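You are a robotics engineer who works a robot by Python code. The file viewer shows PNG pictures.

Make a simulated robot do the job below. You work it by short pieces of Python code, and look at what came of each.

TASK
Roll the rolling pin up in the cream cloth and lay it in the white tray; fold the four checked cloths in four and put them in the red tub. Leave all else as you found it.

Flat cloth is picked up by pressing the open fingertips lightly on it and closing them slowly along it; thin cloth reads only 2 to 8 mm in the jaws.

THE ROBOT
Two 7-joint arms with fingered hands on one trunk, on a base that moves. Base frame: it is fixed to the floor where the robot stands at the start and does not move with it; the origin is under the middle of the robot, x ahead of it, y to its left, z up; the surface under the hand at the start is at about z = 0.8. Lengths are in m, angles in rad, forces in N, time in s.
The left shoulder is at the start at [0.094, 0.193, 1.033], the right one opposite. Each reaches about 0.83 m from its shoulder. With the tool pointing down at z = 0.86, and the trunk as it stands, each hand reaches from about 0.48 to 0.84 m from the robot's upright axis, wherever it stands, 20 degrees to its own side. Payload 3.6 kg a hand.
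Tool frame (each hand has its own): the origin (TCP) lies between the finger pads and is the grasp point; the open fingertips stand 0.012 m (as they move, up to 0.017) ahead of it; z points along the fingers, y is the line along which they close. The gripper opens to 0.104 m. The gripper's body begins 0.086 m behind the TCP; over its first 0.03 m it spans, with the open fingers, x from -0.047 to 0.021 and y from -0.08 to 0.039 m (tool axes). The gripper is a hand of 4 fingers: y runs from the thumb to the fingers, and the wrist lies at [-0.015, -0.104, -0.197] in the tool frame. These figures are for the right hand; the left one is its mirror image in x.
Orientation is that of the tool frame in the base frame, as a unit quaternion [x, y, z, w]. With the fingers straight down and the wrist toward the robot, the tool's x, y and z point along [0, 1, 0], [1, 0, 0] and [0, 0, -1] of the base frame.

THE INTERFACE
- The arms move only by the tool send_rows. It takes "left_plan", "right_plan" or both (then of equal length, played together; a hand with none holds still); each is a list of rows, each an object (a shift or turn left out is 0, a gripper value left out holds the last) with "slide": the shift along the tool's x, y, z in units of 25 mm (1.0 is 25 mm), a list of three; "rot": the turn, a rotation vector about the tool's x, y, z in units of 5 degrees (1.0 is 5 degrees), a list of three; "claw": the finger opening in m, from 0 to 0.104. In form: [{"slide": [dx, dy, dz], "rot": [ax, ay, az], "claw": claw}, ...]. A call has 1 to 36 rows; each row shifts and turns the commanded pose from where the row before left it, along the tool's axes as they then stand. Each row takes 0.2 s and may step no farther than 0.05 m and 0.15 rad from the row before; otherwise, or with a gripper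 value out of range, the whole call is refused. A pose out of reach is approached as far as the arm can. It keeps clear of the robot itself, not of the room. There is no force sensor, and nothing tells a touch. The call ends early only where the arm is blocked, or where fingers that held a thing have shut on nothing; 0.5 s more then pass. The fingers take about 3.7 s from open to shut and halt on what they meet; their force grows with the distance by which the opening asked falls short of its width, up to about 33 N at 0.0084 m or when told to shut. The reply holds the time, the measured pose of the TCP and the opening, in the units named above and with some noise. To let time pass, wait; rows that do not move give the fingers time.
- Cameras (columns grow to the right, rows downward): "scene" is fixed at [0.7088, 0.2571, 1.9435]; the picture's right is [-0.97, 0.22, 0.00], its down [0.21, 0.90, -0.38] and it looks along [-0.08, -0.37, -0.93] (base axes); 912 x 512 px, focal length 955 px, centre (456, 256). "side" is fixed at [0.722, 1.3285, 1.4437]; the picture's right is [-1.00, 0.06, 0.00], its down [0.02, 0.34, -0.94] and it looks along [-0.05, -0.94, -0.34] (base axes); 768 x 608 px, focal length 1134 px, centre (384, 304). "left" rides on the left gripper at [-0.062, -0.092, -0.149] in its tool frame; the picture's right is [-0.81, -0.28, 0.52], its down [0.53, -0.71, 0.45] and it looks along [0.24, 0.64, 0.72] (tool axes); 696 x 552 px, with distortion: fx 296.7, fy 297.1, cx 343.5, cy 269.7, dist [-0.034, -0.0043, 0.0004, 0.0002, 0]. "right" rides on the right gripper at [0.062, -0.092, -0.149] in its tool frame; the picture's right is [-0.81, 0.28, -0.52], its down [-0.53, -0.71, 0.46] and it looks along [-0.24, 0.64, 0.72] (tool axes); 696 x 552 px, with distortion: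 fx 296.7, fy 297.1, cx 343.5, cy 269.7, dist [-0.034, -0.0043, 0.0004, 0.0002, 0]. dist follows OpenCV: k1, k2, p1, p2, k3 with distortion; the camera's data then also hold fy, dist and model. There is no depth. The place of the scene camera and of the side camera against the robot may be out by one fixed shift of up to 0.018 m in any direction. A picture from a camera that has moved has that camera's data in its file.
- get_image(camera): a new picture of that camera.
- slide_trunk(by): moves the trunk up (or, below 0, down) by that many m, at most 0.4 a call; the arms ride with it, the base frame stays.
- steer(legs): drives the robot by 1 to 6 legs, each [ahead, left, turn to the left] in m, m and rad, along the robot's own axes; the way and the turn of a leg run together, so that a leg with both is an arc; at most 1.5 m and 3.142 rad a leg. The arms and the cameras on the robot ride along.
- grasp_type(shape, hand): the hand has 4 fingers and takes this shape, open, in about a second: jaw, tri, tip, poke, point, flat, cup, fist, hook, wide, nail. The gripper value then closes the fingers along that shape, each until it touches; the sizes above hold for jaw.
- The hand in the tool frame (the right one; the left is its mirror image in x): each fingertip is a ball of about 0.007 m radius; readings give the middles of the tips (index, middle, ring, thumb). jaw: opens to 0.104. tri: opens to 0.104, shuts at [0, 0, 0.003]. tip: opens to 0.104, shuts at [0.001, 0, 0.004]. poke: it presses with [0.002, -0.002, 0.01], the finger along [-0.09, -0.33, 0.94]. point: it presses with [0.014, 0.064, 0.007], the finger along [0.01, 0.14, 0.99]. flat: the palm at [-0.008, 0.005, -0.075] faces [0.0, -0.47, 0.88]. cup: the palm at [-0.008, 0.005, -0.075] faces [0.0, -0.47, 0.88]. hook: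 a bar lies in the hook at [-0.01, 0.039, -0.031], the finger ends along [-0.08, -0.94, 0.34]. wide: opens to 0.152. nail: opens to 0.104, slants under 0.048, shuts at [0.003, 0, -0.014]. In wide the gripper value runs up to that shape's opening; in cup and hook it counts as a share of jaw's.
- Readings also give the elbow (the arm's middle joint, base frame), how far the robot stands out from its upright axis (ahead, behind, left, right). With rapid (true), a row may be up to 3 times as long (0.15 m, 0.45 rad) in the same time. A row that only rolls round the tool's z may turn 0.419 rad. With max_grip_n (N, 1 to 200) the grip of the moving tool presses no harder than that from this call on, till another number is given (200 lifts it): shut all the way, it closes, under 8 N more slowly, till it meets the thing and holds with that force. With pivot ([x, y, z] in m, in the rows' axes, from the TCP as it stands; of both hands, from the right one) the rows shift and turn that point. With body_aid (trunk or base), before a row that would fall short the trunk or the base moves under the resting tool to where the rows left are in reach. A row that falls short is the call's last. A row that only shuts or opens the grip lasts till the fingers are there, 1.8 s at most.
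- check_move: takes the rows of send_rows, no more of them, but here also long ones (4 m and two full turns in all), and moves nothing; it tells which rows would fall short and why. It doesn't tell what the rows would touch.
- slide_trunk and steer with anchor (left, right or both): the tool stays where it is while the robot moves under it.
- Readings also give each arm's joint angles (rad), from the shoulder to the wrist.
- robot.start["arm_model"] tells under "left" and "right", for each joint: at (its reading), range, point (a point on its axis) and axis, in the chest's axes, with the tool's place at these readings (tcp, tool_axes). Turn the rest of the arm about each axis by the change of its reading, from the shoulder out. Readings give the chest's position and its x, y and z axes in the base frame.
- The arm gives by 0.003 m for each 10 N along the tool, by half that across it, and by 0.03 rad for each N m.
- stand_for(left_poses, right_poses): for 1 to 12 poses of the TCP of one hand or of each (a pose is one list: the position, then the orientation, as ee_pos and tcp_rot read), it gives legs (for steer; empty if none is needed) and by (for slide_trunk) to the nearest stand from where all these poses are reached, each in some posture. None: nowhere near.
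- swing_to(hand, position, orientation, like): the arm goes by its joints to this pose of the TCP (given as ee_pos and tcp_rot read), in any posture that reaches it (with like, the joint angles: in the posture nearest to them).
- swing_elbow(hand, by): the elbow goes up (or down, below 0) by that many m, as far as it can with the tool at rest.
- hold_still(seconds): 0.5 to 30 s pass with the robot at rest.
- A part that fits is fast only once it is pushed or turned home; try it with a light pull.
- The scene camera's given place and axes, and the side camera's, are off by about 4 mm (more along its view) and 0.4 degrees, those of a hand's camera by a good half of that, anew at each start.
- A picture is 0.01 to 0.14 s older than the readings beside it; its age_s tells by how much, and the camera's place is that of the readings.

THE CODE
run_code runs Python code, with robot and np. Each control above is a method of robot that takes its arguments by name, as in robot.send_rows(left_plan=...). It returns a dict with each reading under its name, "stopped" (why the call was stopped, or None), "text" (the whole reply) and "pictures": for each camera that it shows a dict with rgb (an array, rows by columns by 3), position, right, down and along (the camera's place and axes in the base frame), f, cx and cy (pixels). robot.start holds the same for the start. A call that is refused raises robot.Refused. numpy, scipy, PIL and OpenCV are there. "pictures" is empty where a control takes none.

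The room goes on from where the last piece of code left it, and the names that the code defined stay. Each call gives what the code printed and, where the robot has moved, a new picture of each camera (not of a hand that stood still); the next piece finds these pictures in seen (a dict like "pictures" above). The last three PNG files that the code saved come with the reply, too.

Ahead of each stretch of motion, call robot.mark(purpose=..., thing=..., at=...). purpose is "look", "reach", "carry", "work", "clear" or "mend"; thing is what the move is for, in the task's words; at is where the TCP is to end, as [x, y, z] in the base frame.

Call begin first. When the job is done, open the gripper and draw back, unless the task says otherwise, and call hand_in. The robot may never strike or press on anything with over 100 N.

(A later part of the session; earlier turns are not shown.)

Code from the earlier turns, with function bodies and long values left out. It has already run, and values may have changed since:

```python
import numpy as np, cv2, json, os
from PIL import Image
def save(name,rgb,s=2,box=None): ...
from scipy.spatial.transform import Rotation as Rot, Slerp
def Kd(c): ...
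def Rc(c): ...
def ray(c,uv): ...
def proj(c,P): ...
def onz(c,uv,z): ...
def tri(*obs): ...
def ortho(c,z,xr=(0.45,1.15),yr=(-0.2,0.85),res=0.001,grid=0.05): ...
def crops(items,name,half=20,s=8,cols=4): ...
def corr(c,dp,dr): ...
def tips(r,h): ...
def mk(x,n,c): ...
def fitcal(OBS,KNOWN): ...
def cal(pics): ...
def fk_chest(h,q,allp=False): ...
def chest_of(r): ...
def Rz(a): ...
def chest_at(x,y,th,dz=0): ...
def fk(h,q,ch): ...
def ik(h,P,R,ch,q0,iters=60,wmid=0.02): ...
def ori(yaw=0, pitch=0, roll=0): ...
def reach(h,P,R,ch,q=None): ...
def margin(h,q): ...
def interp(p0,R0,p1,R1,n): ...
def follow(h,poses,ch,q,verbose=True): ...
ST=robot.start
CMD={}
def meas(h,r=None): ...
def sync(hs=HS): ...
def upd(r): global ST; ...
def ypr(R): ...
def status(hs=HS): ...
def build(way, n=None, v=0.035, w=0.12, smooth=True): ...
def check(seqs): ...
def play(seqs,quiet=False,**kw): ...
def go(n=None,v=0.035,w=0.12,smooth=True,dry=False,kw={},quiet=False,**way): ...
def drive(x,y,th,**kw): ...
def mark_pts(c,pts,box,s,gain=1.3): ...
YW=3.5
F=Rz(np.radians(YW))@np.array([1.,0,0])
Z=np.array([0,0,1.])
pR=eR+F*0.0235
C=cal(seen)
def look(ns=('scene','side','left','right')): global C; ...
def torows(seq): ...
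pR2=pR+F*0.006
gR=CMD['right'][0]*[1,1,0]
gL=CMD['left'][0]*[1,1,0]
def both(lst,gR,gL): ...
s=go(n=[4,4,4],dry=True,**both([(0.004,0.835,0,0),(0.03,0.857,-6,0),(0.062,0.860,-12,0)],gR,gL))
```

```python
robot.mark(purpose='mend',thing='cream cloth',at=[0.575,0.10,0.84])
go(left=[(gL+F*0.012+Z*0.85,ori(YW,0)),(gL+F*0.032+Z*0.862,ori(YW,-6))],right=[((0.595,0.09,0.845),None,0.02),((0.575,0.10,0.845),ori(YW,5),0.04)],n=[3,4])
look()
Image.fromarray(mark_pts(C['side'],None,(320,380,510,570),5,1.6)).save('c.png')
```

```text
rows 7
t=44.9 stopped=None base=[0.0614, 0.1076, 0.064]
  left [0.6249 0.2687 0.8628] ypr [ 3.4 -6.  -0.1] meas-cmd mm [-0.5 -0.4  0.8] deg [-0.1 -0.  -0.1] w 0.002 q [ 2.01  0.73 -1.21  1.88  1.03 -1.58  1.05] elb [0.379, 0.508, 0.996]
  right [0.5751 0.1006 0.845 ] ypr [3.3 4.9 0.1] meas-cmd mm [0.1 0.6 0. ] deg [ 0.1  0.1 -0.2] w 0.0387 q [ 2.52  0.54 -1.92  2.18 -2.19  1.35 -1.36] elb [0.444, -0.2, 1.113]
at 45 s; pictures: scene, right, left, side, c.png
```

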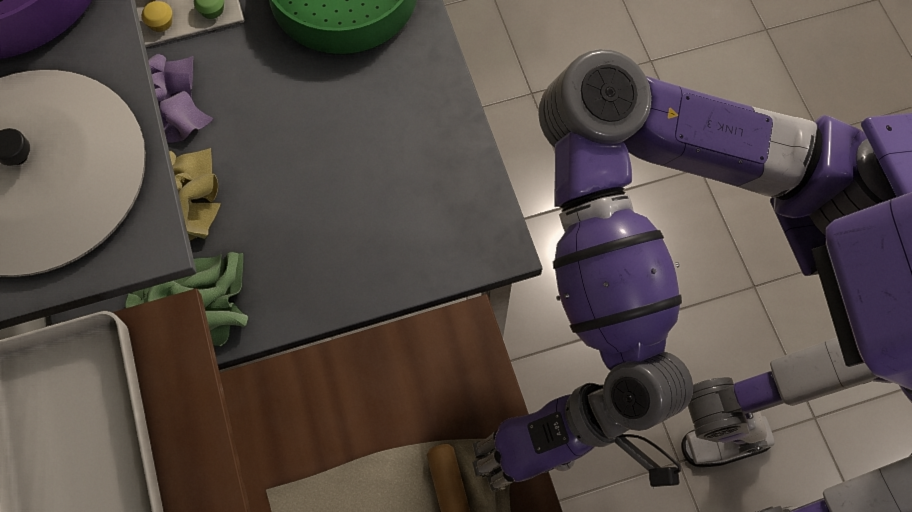

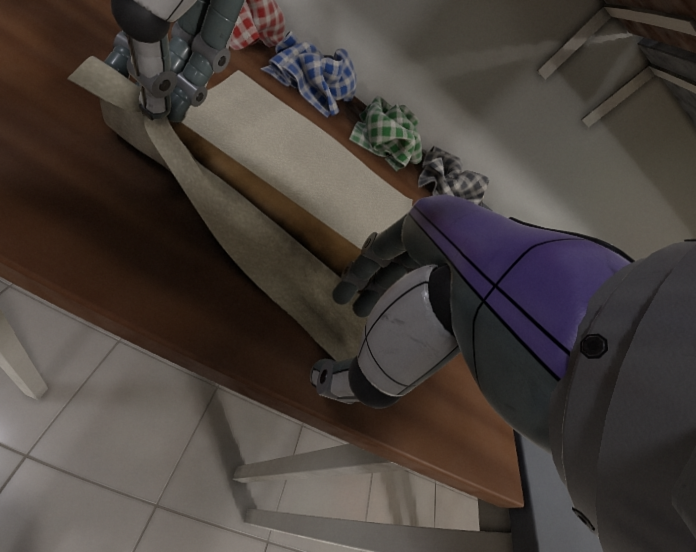

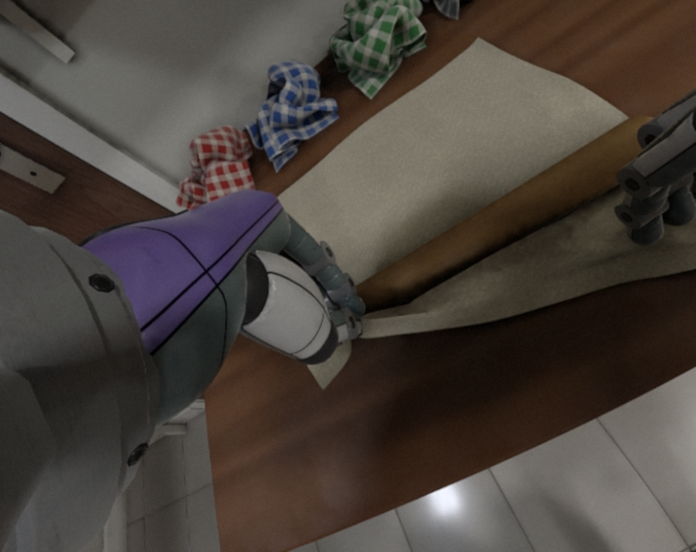

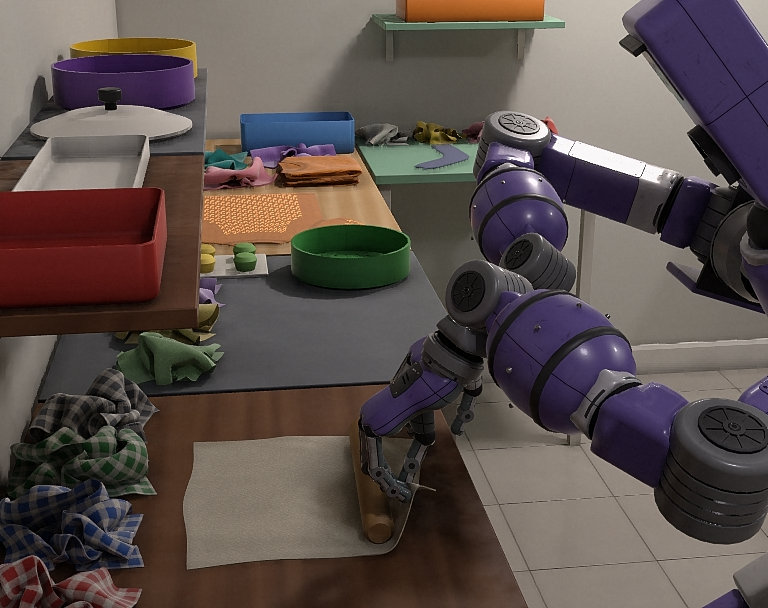

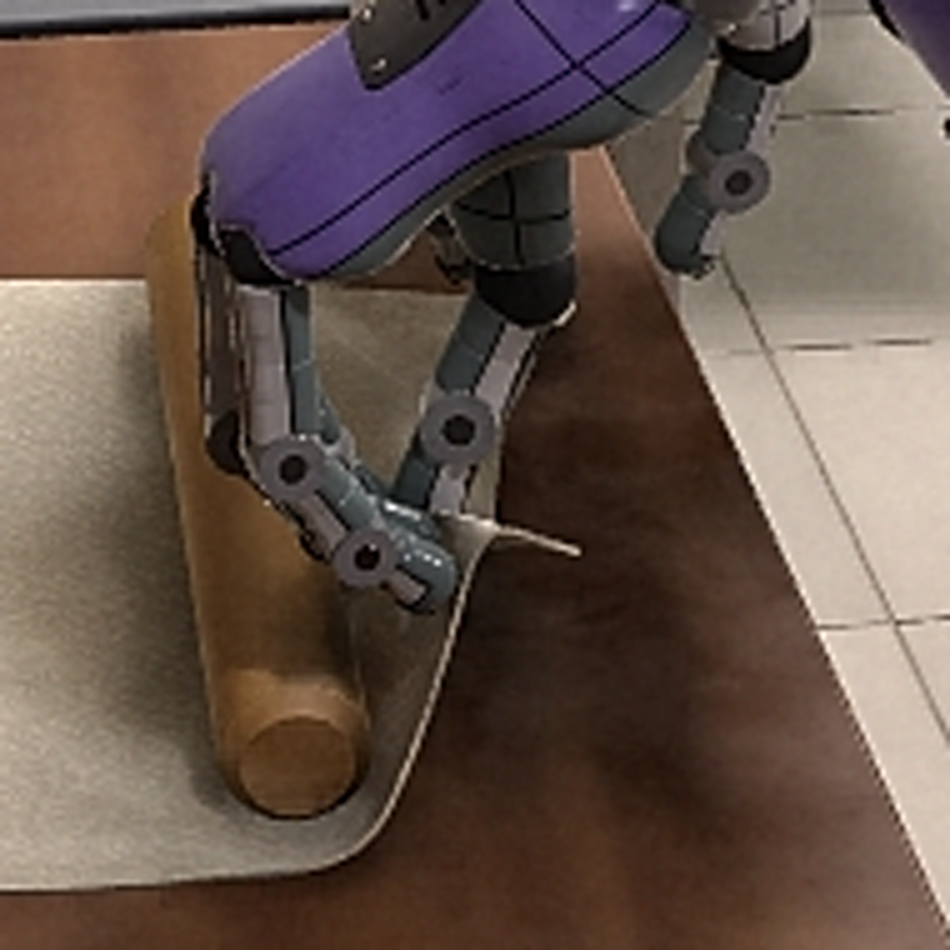

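```python
import matplotlib
matplotlib.use('Agg')
```

```text
Traceback (most recent call last):
  File "code26", line 2, in <module>
    import matplotlib
ModuleNotFoundError: No module named 'matplotlib'
at 45 s; pictures: none, as the robot has not moved
```

```python
def sweep(cams,xr,yr,zs,res=0.001,win=11,sig=1.0,hp=4):
    best=None;S=[]
    for z in zs:
        ims=[];ok=[]
        for c in cams:
            o=ortho(c,z,xr,yr,res,grid=0).astype(np.float32);ok.append(o.sum(2)>0)
            g=np.log(o.mean(2)+8);g=cv2.GaussianBlur(g,(0,0),sig)-cv2.GaussianBlur(g,(0,0),hp);ims.append(g)
        sc_=0;n=0
        bl=lambda a:cv2.GaussianBlur(a,(0,0),win/3)
        for i in range(len(ims)):
            for j in range(i):
                sc_=sc_+bl(ims[i]*ims[j])/np.sqrt(bl(ims[i]**2)*bl(ims[j]**2)+1e-9)*ok[i]*ok[j];n+=1
        S.append(sc_/n)
    S=np.array(S);return np.array(zs)[S.argmax(0)],S.max(0)
def showH(H,Q,xr,yr,res,z0,z1,thr=0.4,s=2,grid=0.02):
    im=cv2.applyColorMap(np.clip((H-z0)/(z1-z0)*255,0,255).astype(np.uint8),cv2.COLORMAP_TURBO)[...,::-1].copy();im[Q<thr]=0
    im=cv2.resize(im,None,fx=s,fy=s,interpolation=cv2.INTER_NEAREST);r=res/s
    for x in np.arange(np.ceil(xr[0]/grid)*grid,xr[1],grid):
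        k=int(round((xr[1]-x)/r));cv2.line(im,(0,k),(12,k),(255,255,255),1);cv2.putText(im,'%.2f'%x,(2,k-2),0,0.4,(255,255,255),1)
    for y in np.arange(np.ceil(yr[0]/grid)*grid,yr[1],grid):
        k=int(round((yr[1]-y)/r));cv2.line(im,(k,0),(k,20),(255,255,255),1);cv2.putText(im,'%.2f'%y,(k+2,12),0,0.4,(255,255,255),1)
    bar=cv2.applyColorMap(np.tile(np.linspace(0,255,im.shape[1]).astype(np.uint8),(20,1)),cv2.COLORMAP_TURBO)[...,::-1].copy()
    for f in np.linspace(0,0.9,10): cv2.putText(bar,'%.3f'%(z0+f*(z1-z0)),(int(f*im.shape[1]),14),0,0.4,(255,255,255),1)
    return np.vstack([im,bar])
xr=(.54,.72);yr=(0,.33)
H,Q=sweep([C['left'],C['right']],xr,yr,np.arange(.795,.87,.001),win=15)
Image.fromarray(np.vstack([showH(H,Q,xr,yr,.001,.79,.87,0.35,3),ortho(C['left'],.802,xr,yr,.001/3,0.02)[:,:990],ortho(C['right'],.802,xr,yr,.001/3,0.02)[:,:990]])).save('a.png')
```

```text
at 45 s; pictures: a.png
```

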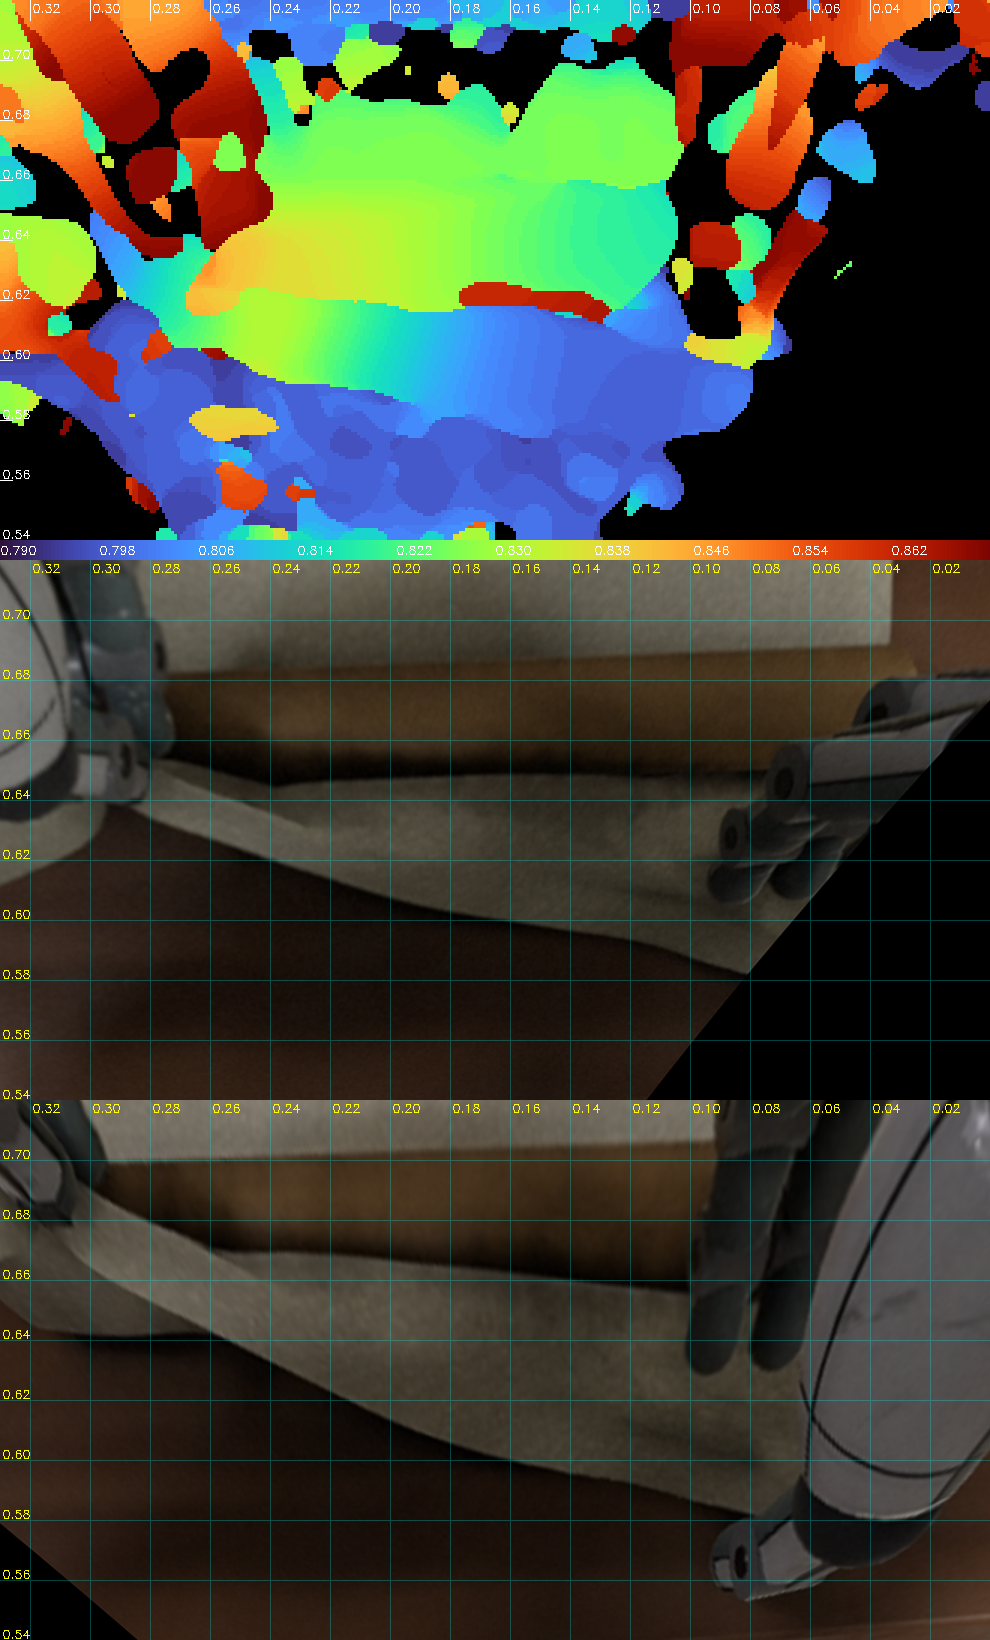

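```python
robot.mark(purpose='work',thing='cream cloth',at=list(gL+F*0.085+Z*0.858))
go(left=[(gL+F*0.06+Z*0.863,ori(YW,-12)),(gL+F*0.085+Z*0.858,ori(YW,-15))],n=[3,3])
look()
H,Q=sweep([C['left'],C['right']],xr,yr,np.arange(.795,.87,.001),win=15)
Image.fromarray(np.vstack([showH(H,Q,xr,yr,.001,.79,.87,0.35,3),ortho(C['left'],.802,xr,yr,.001/3,0.02)[:,:990],ortho(C['right'],.802,xr,yr,.001/3,0.02)[:,:990]])).save('a.png')
Image.fromarray(C['right']['rgb']).save('b.png')
```

```text
rows 6
t=46.5 stopped=None base=[0.0614, 0.1076, 0.064]
  left [0.6786 0.2725 0.8578] ypr [  3.2 -14.7  -0.2] meas-cmd mm [ 0.3  0.2 -0.2] deg [-0.1 -0.3 -0.2] w 0.002 q [ 2.06  0.56 -1.21  1.46  1.12 -1.58  0.82] elb [0.412, 0.464, 1.003]
at 47 s; pictures: scene, left, side, a.png, b.png
```

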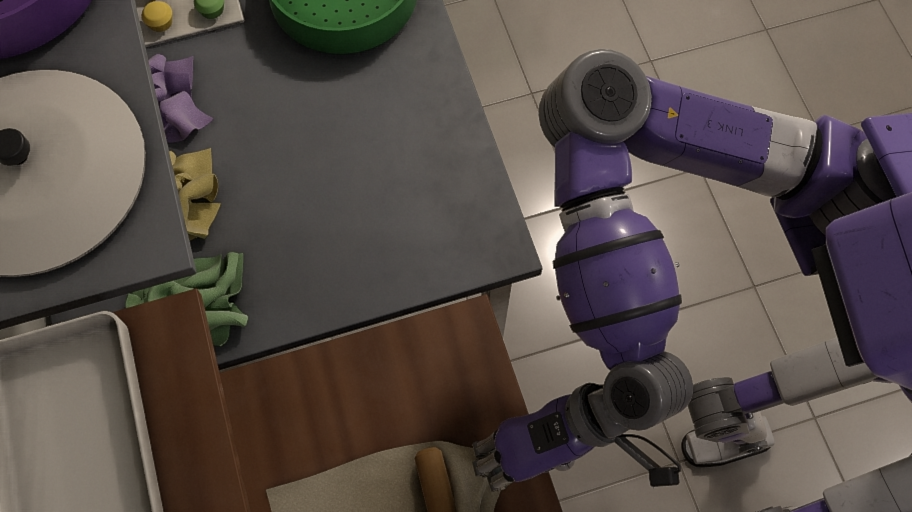

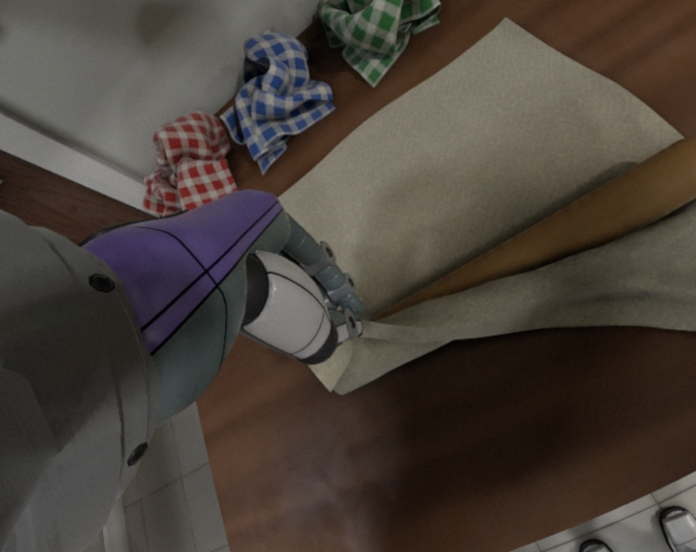

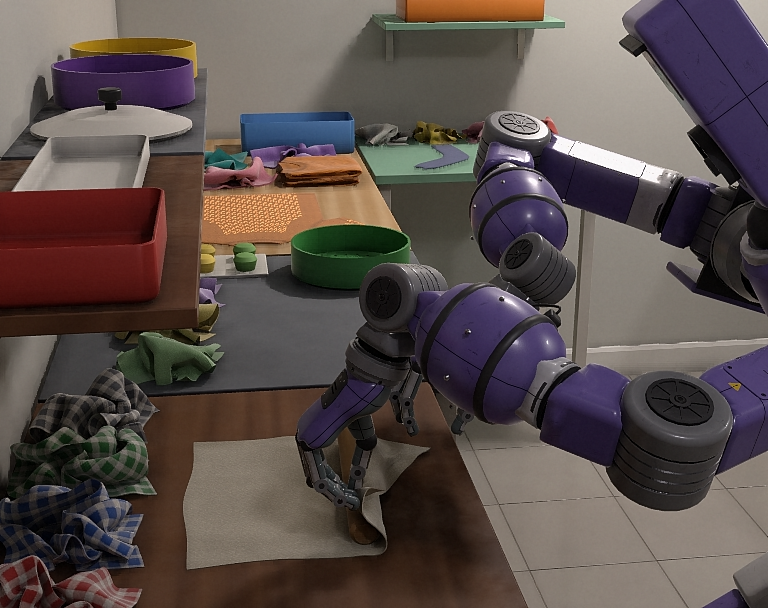

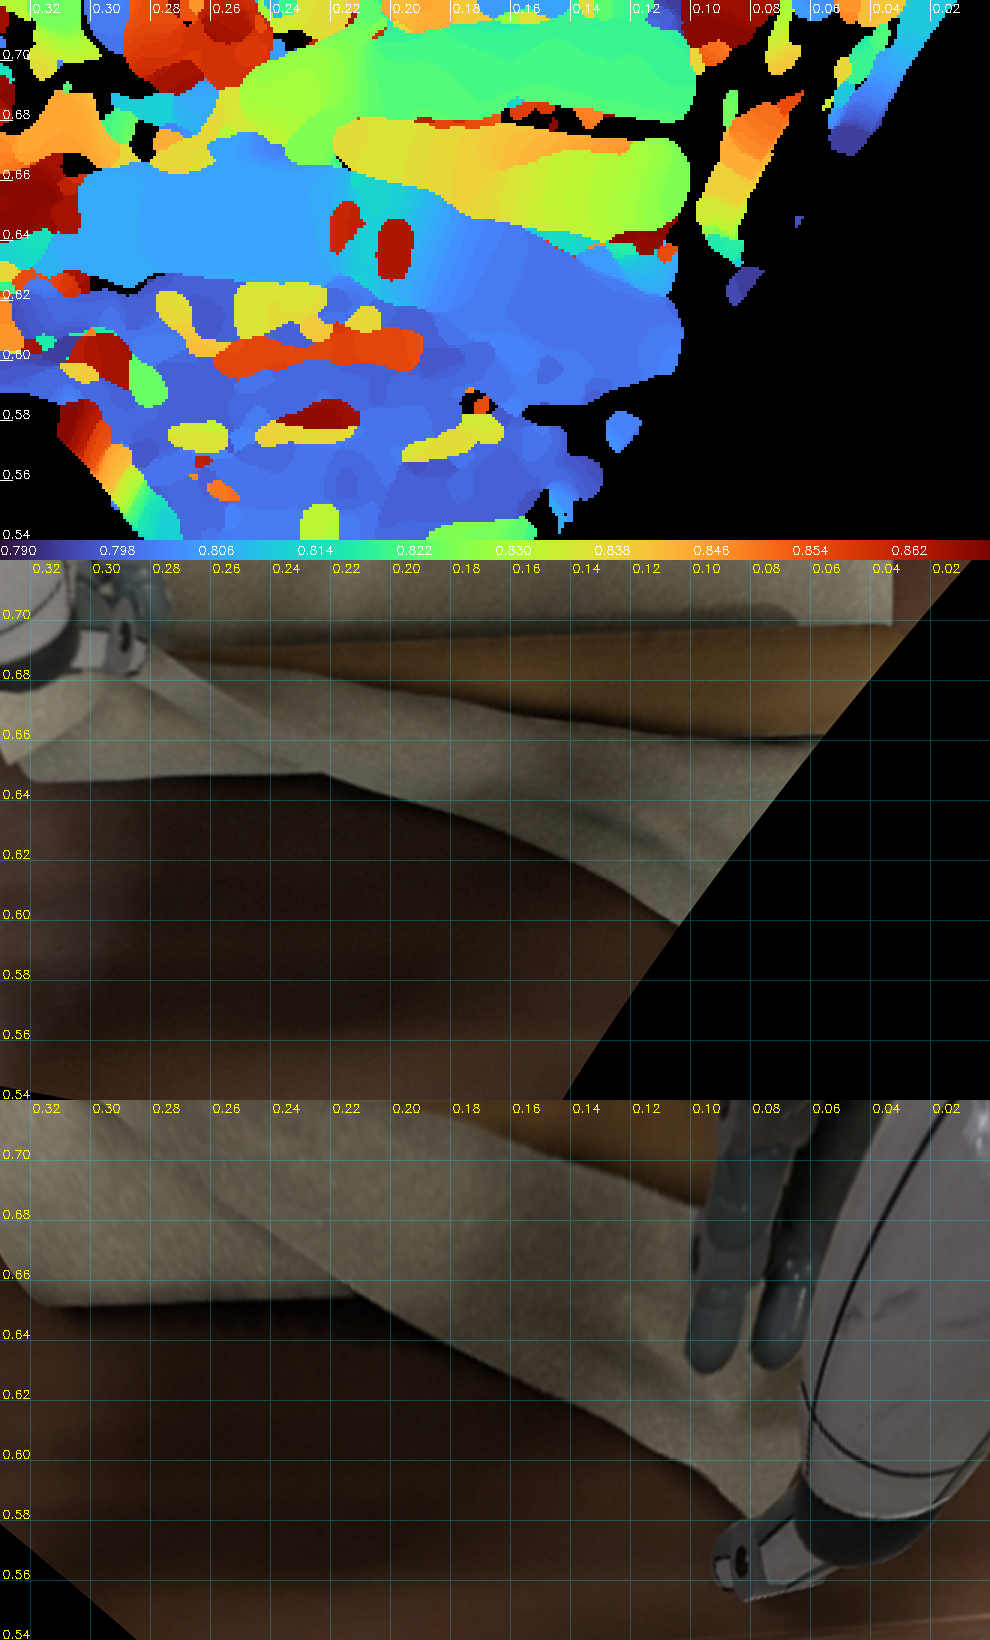

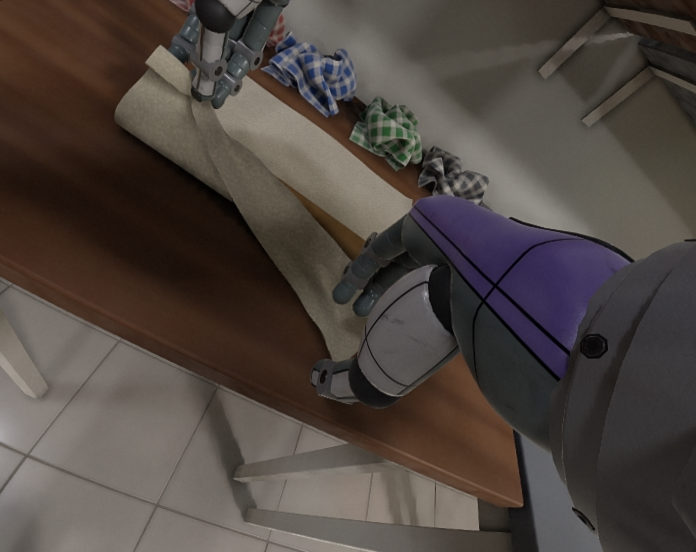

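```python
th=np.array([0.592,0.085,0])
robot.mark(purpose='mend',thing='cream cloth',at=list(th+F*0.008+Z*0.811))
go(right=[(th+F*0.0225+Z*0.84,ori(YW,1.8),0.031),(th+F*0.0225+Z*0.8105,)],n=[3,4])
print(ST['right_fingertips'])
go(right=[(th+F*0.009+Z*0.8105,None,0.001)],n=[8],smooth=False)
print(ST['right_fingertips'])
look(('left','right'))
Image.fromarray(np.hstack([mark_pts(C['right'],tips(ST,'right'),(250,250,430,450),4,1.8),mark_pts(C['left'],tips(ST,'right'),(516,190,696,390),4,1.8)])).save('a.png')
```

```text
rows 7
t=48.4 stopped=None base=[0.0614, 0.1076, 0.064]
  right [0.6143 0.087  0.813 ] ypr [3.6 2.  0.2] meas-cmd mm [-0.2  0.6  2.5] deg [ 0.2 -0.2  0.2] w 0.0308 q [ 2.45  0.56 -1.96  2.02 -2.2   1.22 -1.5 ] elb [0.446, -0.206, 1.094]
[[0.0062, 0.0211, 0.0043], [-0.0111, 0.0216, 0.0037], [-0.0282, 0.023, 0.0], [-0.0009, -0.0224, 0.0028]]
rows 8
t=50.6 stopped=None base=[0.0614, 0.1076, 0.064]
  right [0.6014 0.0861 0.8112] ypr [3.6 1.9 0.1] meas-cmd mm [0.4 0.6 0.7] deg [ 0.1 -0.1  0.1] w 0.0037 q [ 2.45  0.57 -1.96  2.07 -2.22  1.24 -1.46] elb [0.445, -0.208, 1.093]
[[0.0059, 0.0079, 0.0025], [-0.0113, 0.0045, 0.0013], [-0.0279, 0.0059, 0.0017], [-0.0007, 0.0061, -0.0029]]
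at 52 s; pictures: scene, right, side, a.png
```

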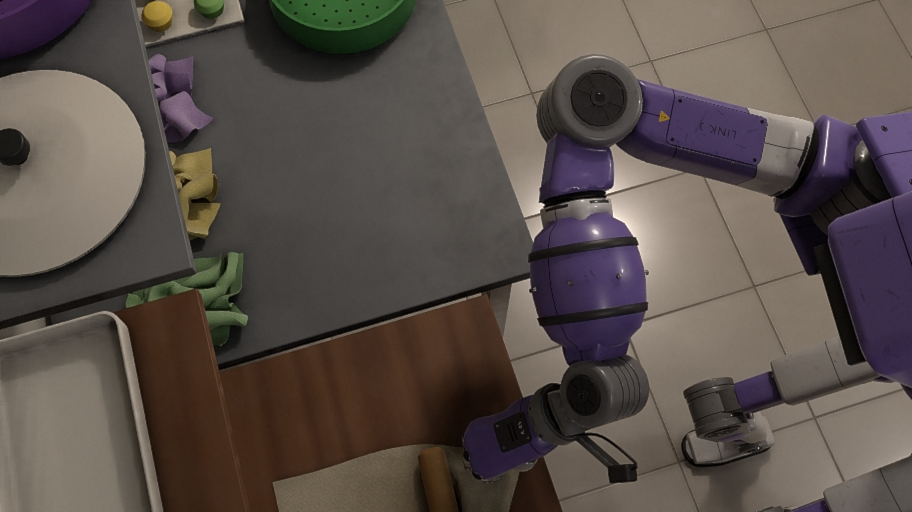

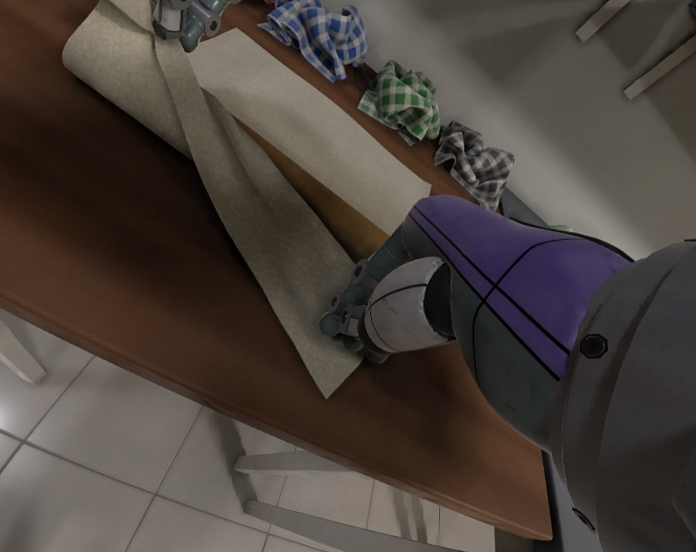

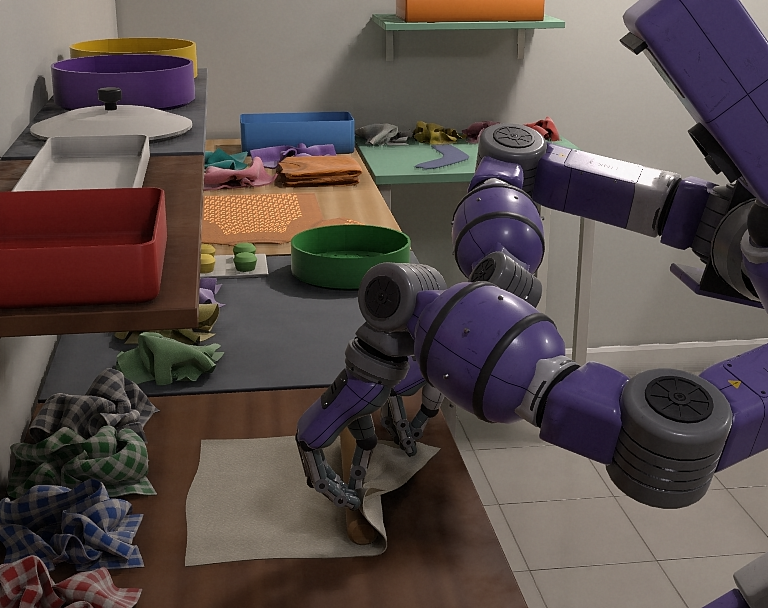

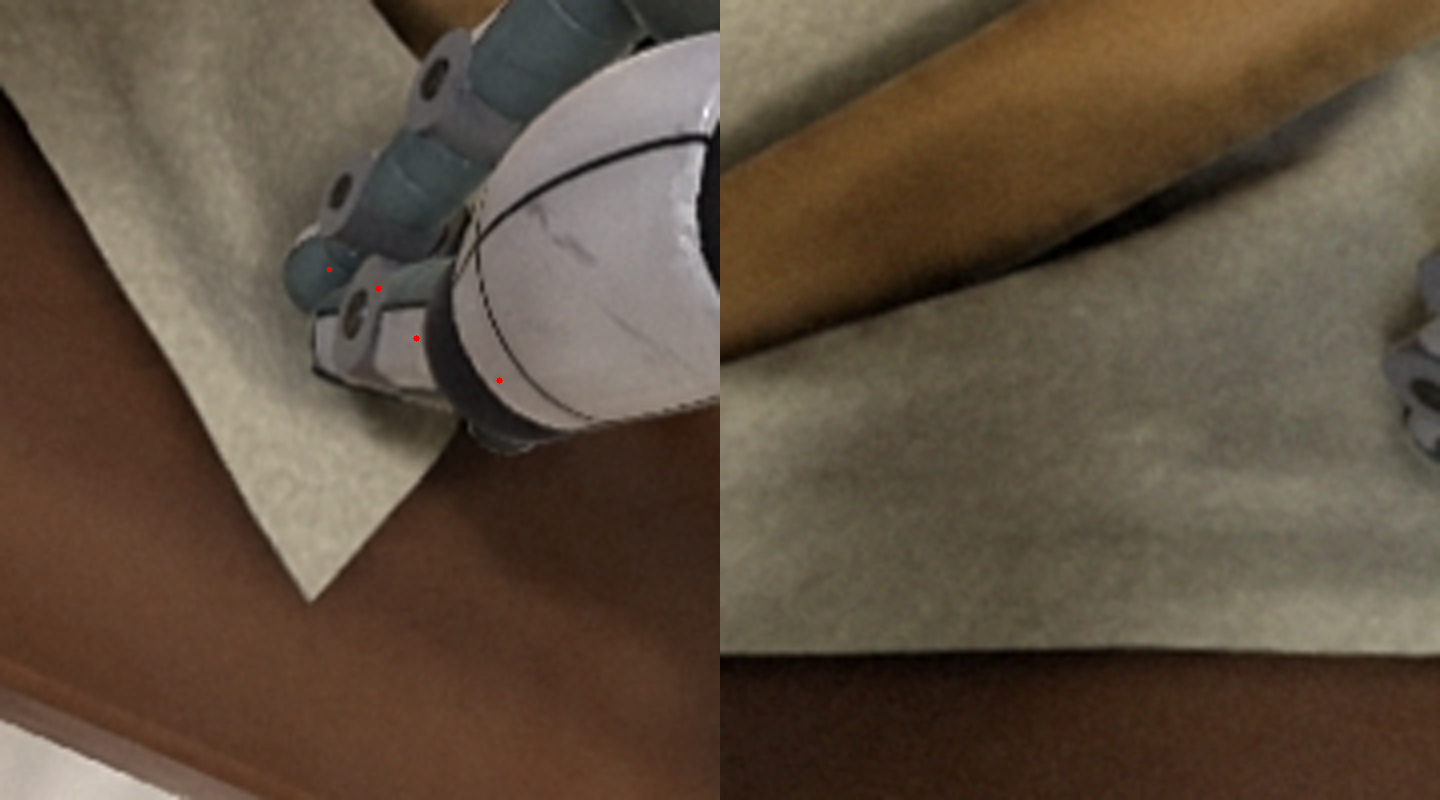

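```python
robot.mark(purpose='mend',thing='cream cloth',at=[0.585,0.075,0.86])
go(right=[((0.60,0.085,0.83),None,0.012),((0.58,0.06,0.865),ori(YW,2),0.05)],n=[2,5])
look()
xr=(.53,.73);yr=(0,.33)
H,Q=sweep([C['left'],C['right']],xr,yr,np.arange(.795,.87,.001),win=15)
Image.fromarray(np.vstack([showH(H,Q,xr,yr,.001,.79,.87,0.35,3),ortho(C['left'],.802,xr,yr,.001/3,0.02)[:,:990],ortho(C['right'],.802,xr,yr,.001/3,0.02)[:,:990]])).save('a.png')
Image.fromarray(np.hstack([mark_pts(C['side'],None,(320,400,480,570),5,1.6),mark_pts(C['scene'],None,(390,342,550,512),5,1.8)])).save('c.png')
```

```text
rows 7
t=55.0 stopped=None base=[0.0614, 0.1076, 0.064]
  right [0.5791 0.06   0.8657] ypr [3.6 1.9 0.2] meas-cmd mm [-0.9  0.   0.7] deg [0.2 0.1 0.2] w 0.0436 q [ 2.57  0.69 -1.9   2.2  -2.09  1.3  -1.53] elb [0.42, -0.242, 1.12]
at 55 s; pictures: scene, right, side, a.png, c.png
```

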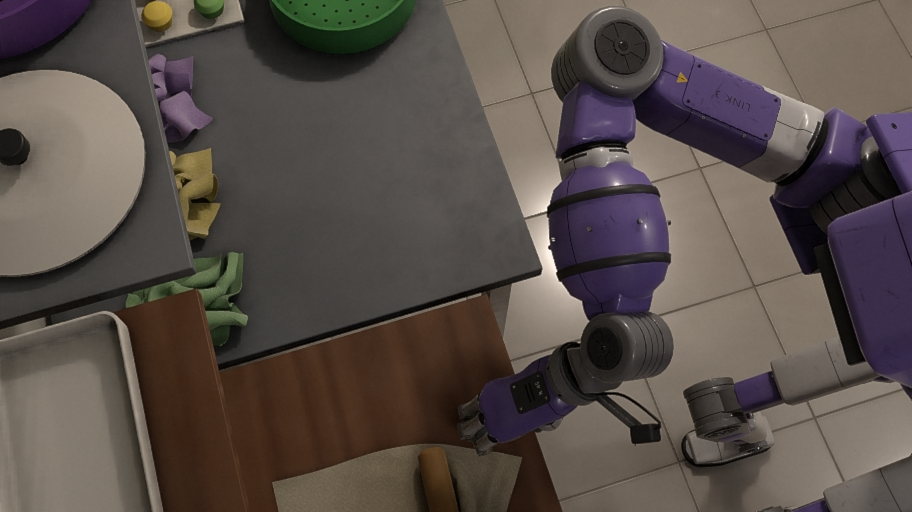

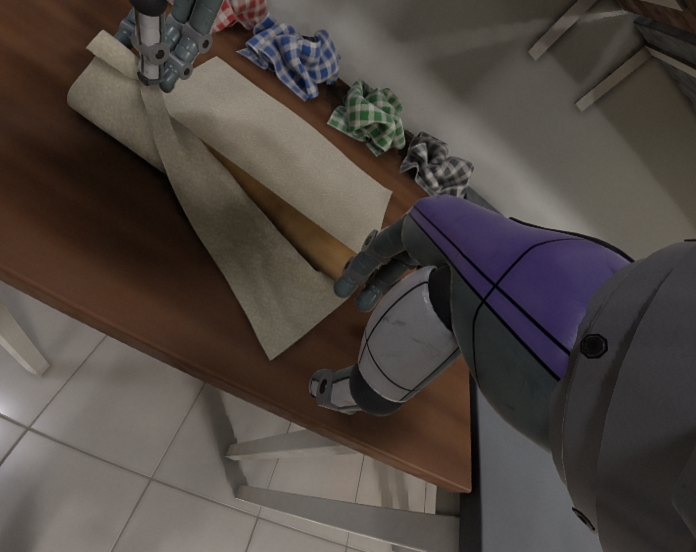

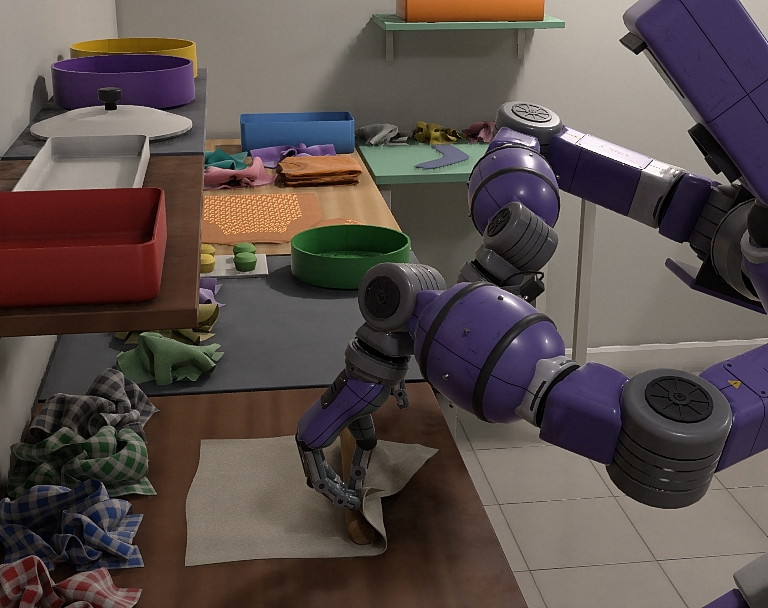

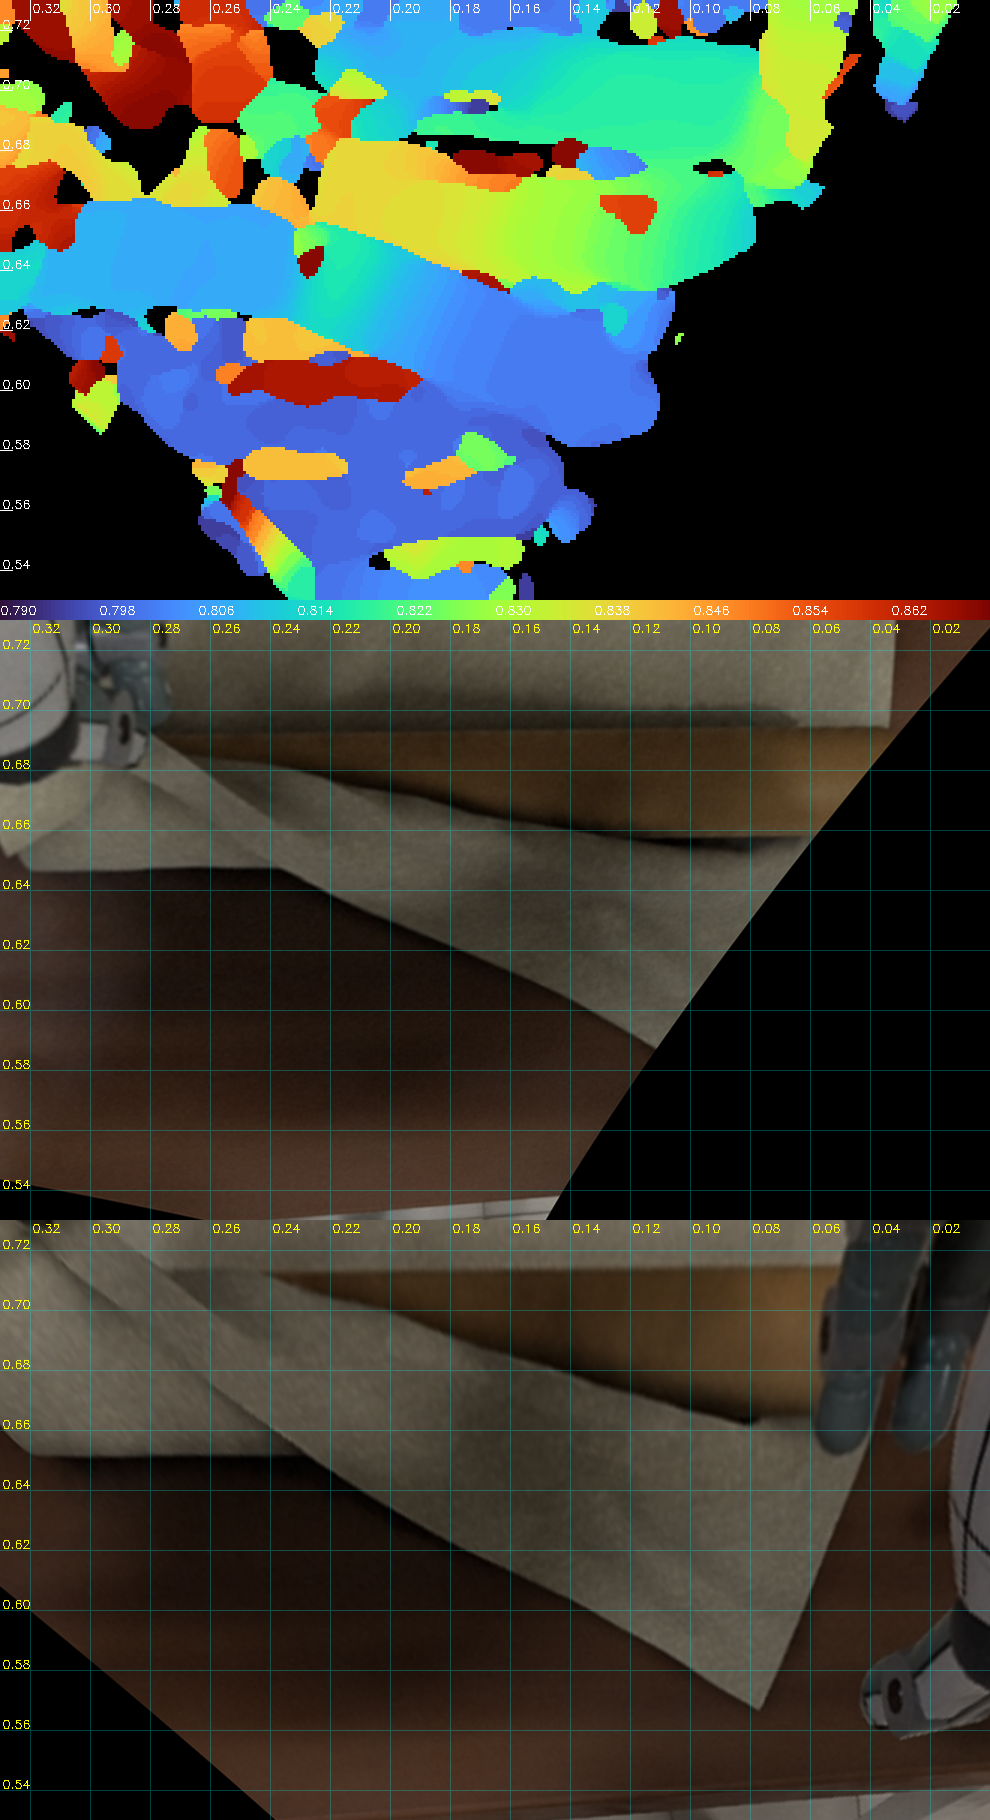

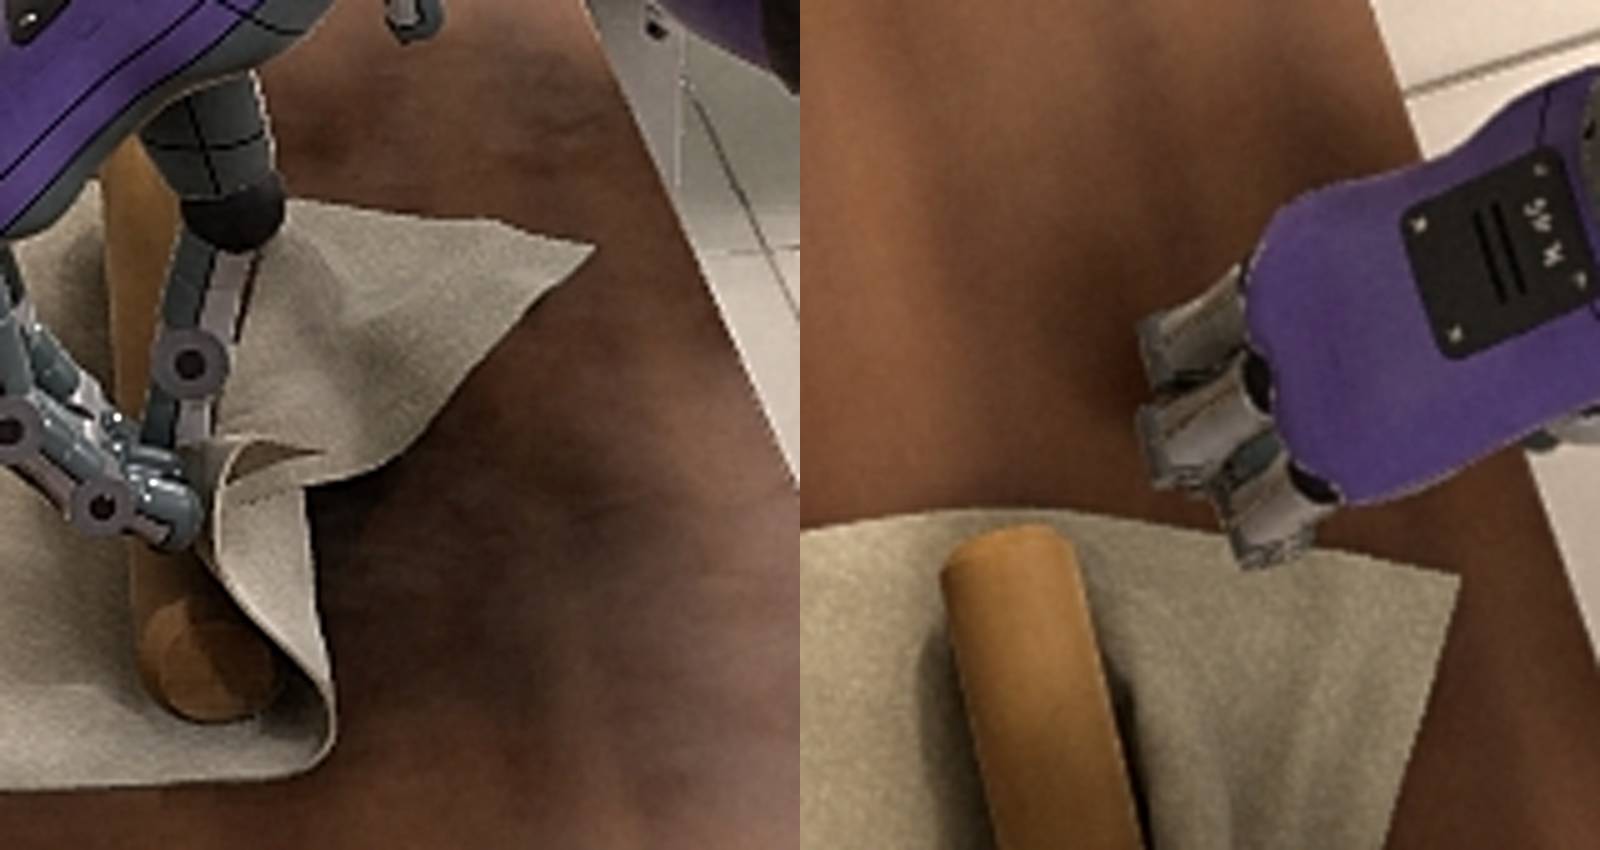

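```python
def tf(T,Fg,yaw):
    # pose from thumb-tip and finger-tip middles (both in the vertical plane of the yaw)
    T=np.array(T,float);Fg=np.array(Fg,float);d=Fg-T;Ln=np.linalg.norm(d)
    f=Rz(np.radians(yaw))@np.array([1.,0,0])
    pit=np.degrees(np.arctan2(d[2],d@f))+np.degrees(np.arctan(0.001/max(Ln,0.02)))
    R=ori(yaw,pit);return ((T+Fg)/2-R@np.array([0,0,0.0035]),R,float(np.clip(Ln-0.0155,0,0.104)))
T0=np.array([0.590,0.103,0.807])
def fg(a,z): return T0*[1,1,0]+F*a+Z*z
k=[tf(T0+Z*0.025,fg(0.072,0.867),YW),tf(T0,fg(0.072,0.842),YW),tf(T0,fg(0.057,0.826),YW),tf(T0,fg(0.044,0.812),YW)]
for x in k: print(x[0],ypr(x[1]),x[2])
robot.mark(purpose='mend',thing='cream cloth',at=list(k[-1][0]))
s=go(right=k,n=[5,4,5,5],dry=True,smooth=False)
play(s);print(tips(ST,'right'))
look(('left','right'))
Image.fromarray(np.hstack([mark_pts(C['right'],tips(ST,'right'),(250,250,430,450),4,1.8),mark_pts(C['left'],tips(ST,'right'),(516,190,696,390),4,1.8)])).save('a.png')
```

```text
[0.6244 0.1051 0.8526] [ 3.5 26.6 -0. ] 0.06455623023850167
[0.6244 0.1051 0.8276] [ 3.5 26.6 -0. ] 0.06455623023850167
[0.6173 0.1047 0.8198] [ 3.5 19.4  0. ] 0.04458327554319918
[0.6115 0.1043 0.813 ] [3.5 7.8 0. ] 0.028783179650968993
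rows 19 every row is in reach
right fingertips at the last pose, as now bent (base frame): [[0.643, 0.114, 0.813], [0.644, 0.096, 0.814], [0.645, 0.079, 0.818], [0.579, 0.102, 0.807]]
rows 19
t=59.4 stopped=None base=[0.0614, 0.1076, 0.064]
  right [0.612  0.1054 0.8151] ypr [3.4 8.  0.1] meas-cmd mm [0.5 1.1 2.1] deg [ 0.1 -0.2 -0.1] w 0.0275 q [ 2.44  0.51 -1.96  2.07 -2.34  1.3  -1.37] elb [0.454, -0.19, 1.089]
[[0.6334 0.1121 0.8145]
 [0.6352 0.0958 0.8146]
 [0.6354 0.0798 0.8168]
 [0.5926 0.1043 0.8095]]
at 59 s; pictures: scene, right, side, a.png
```

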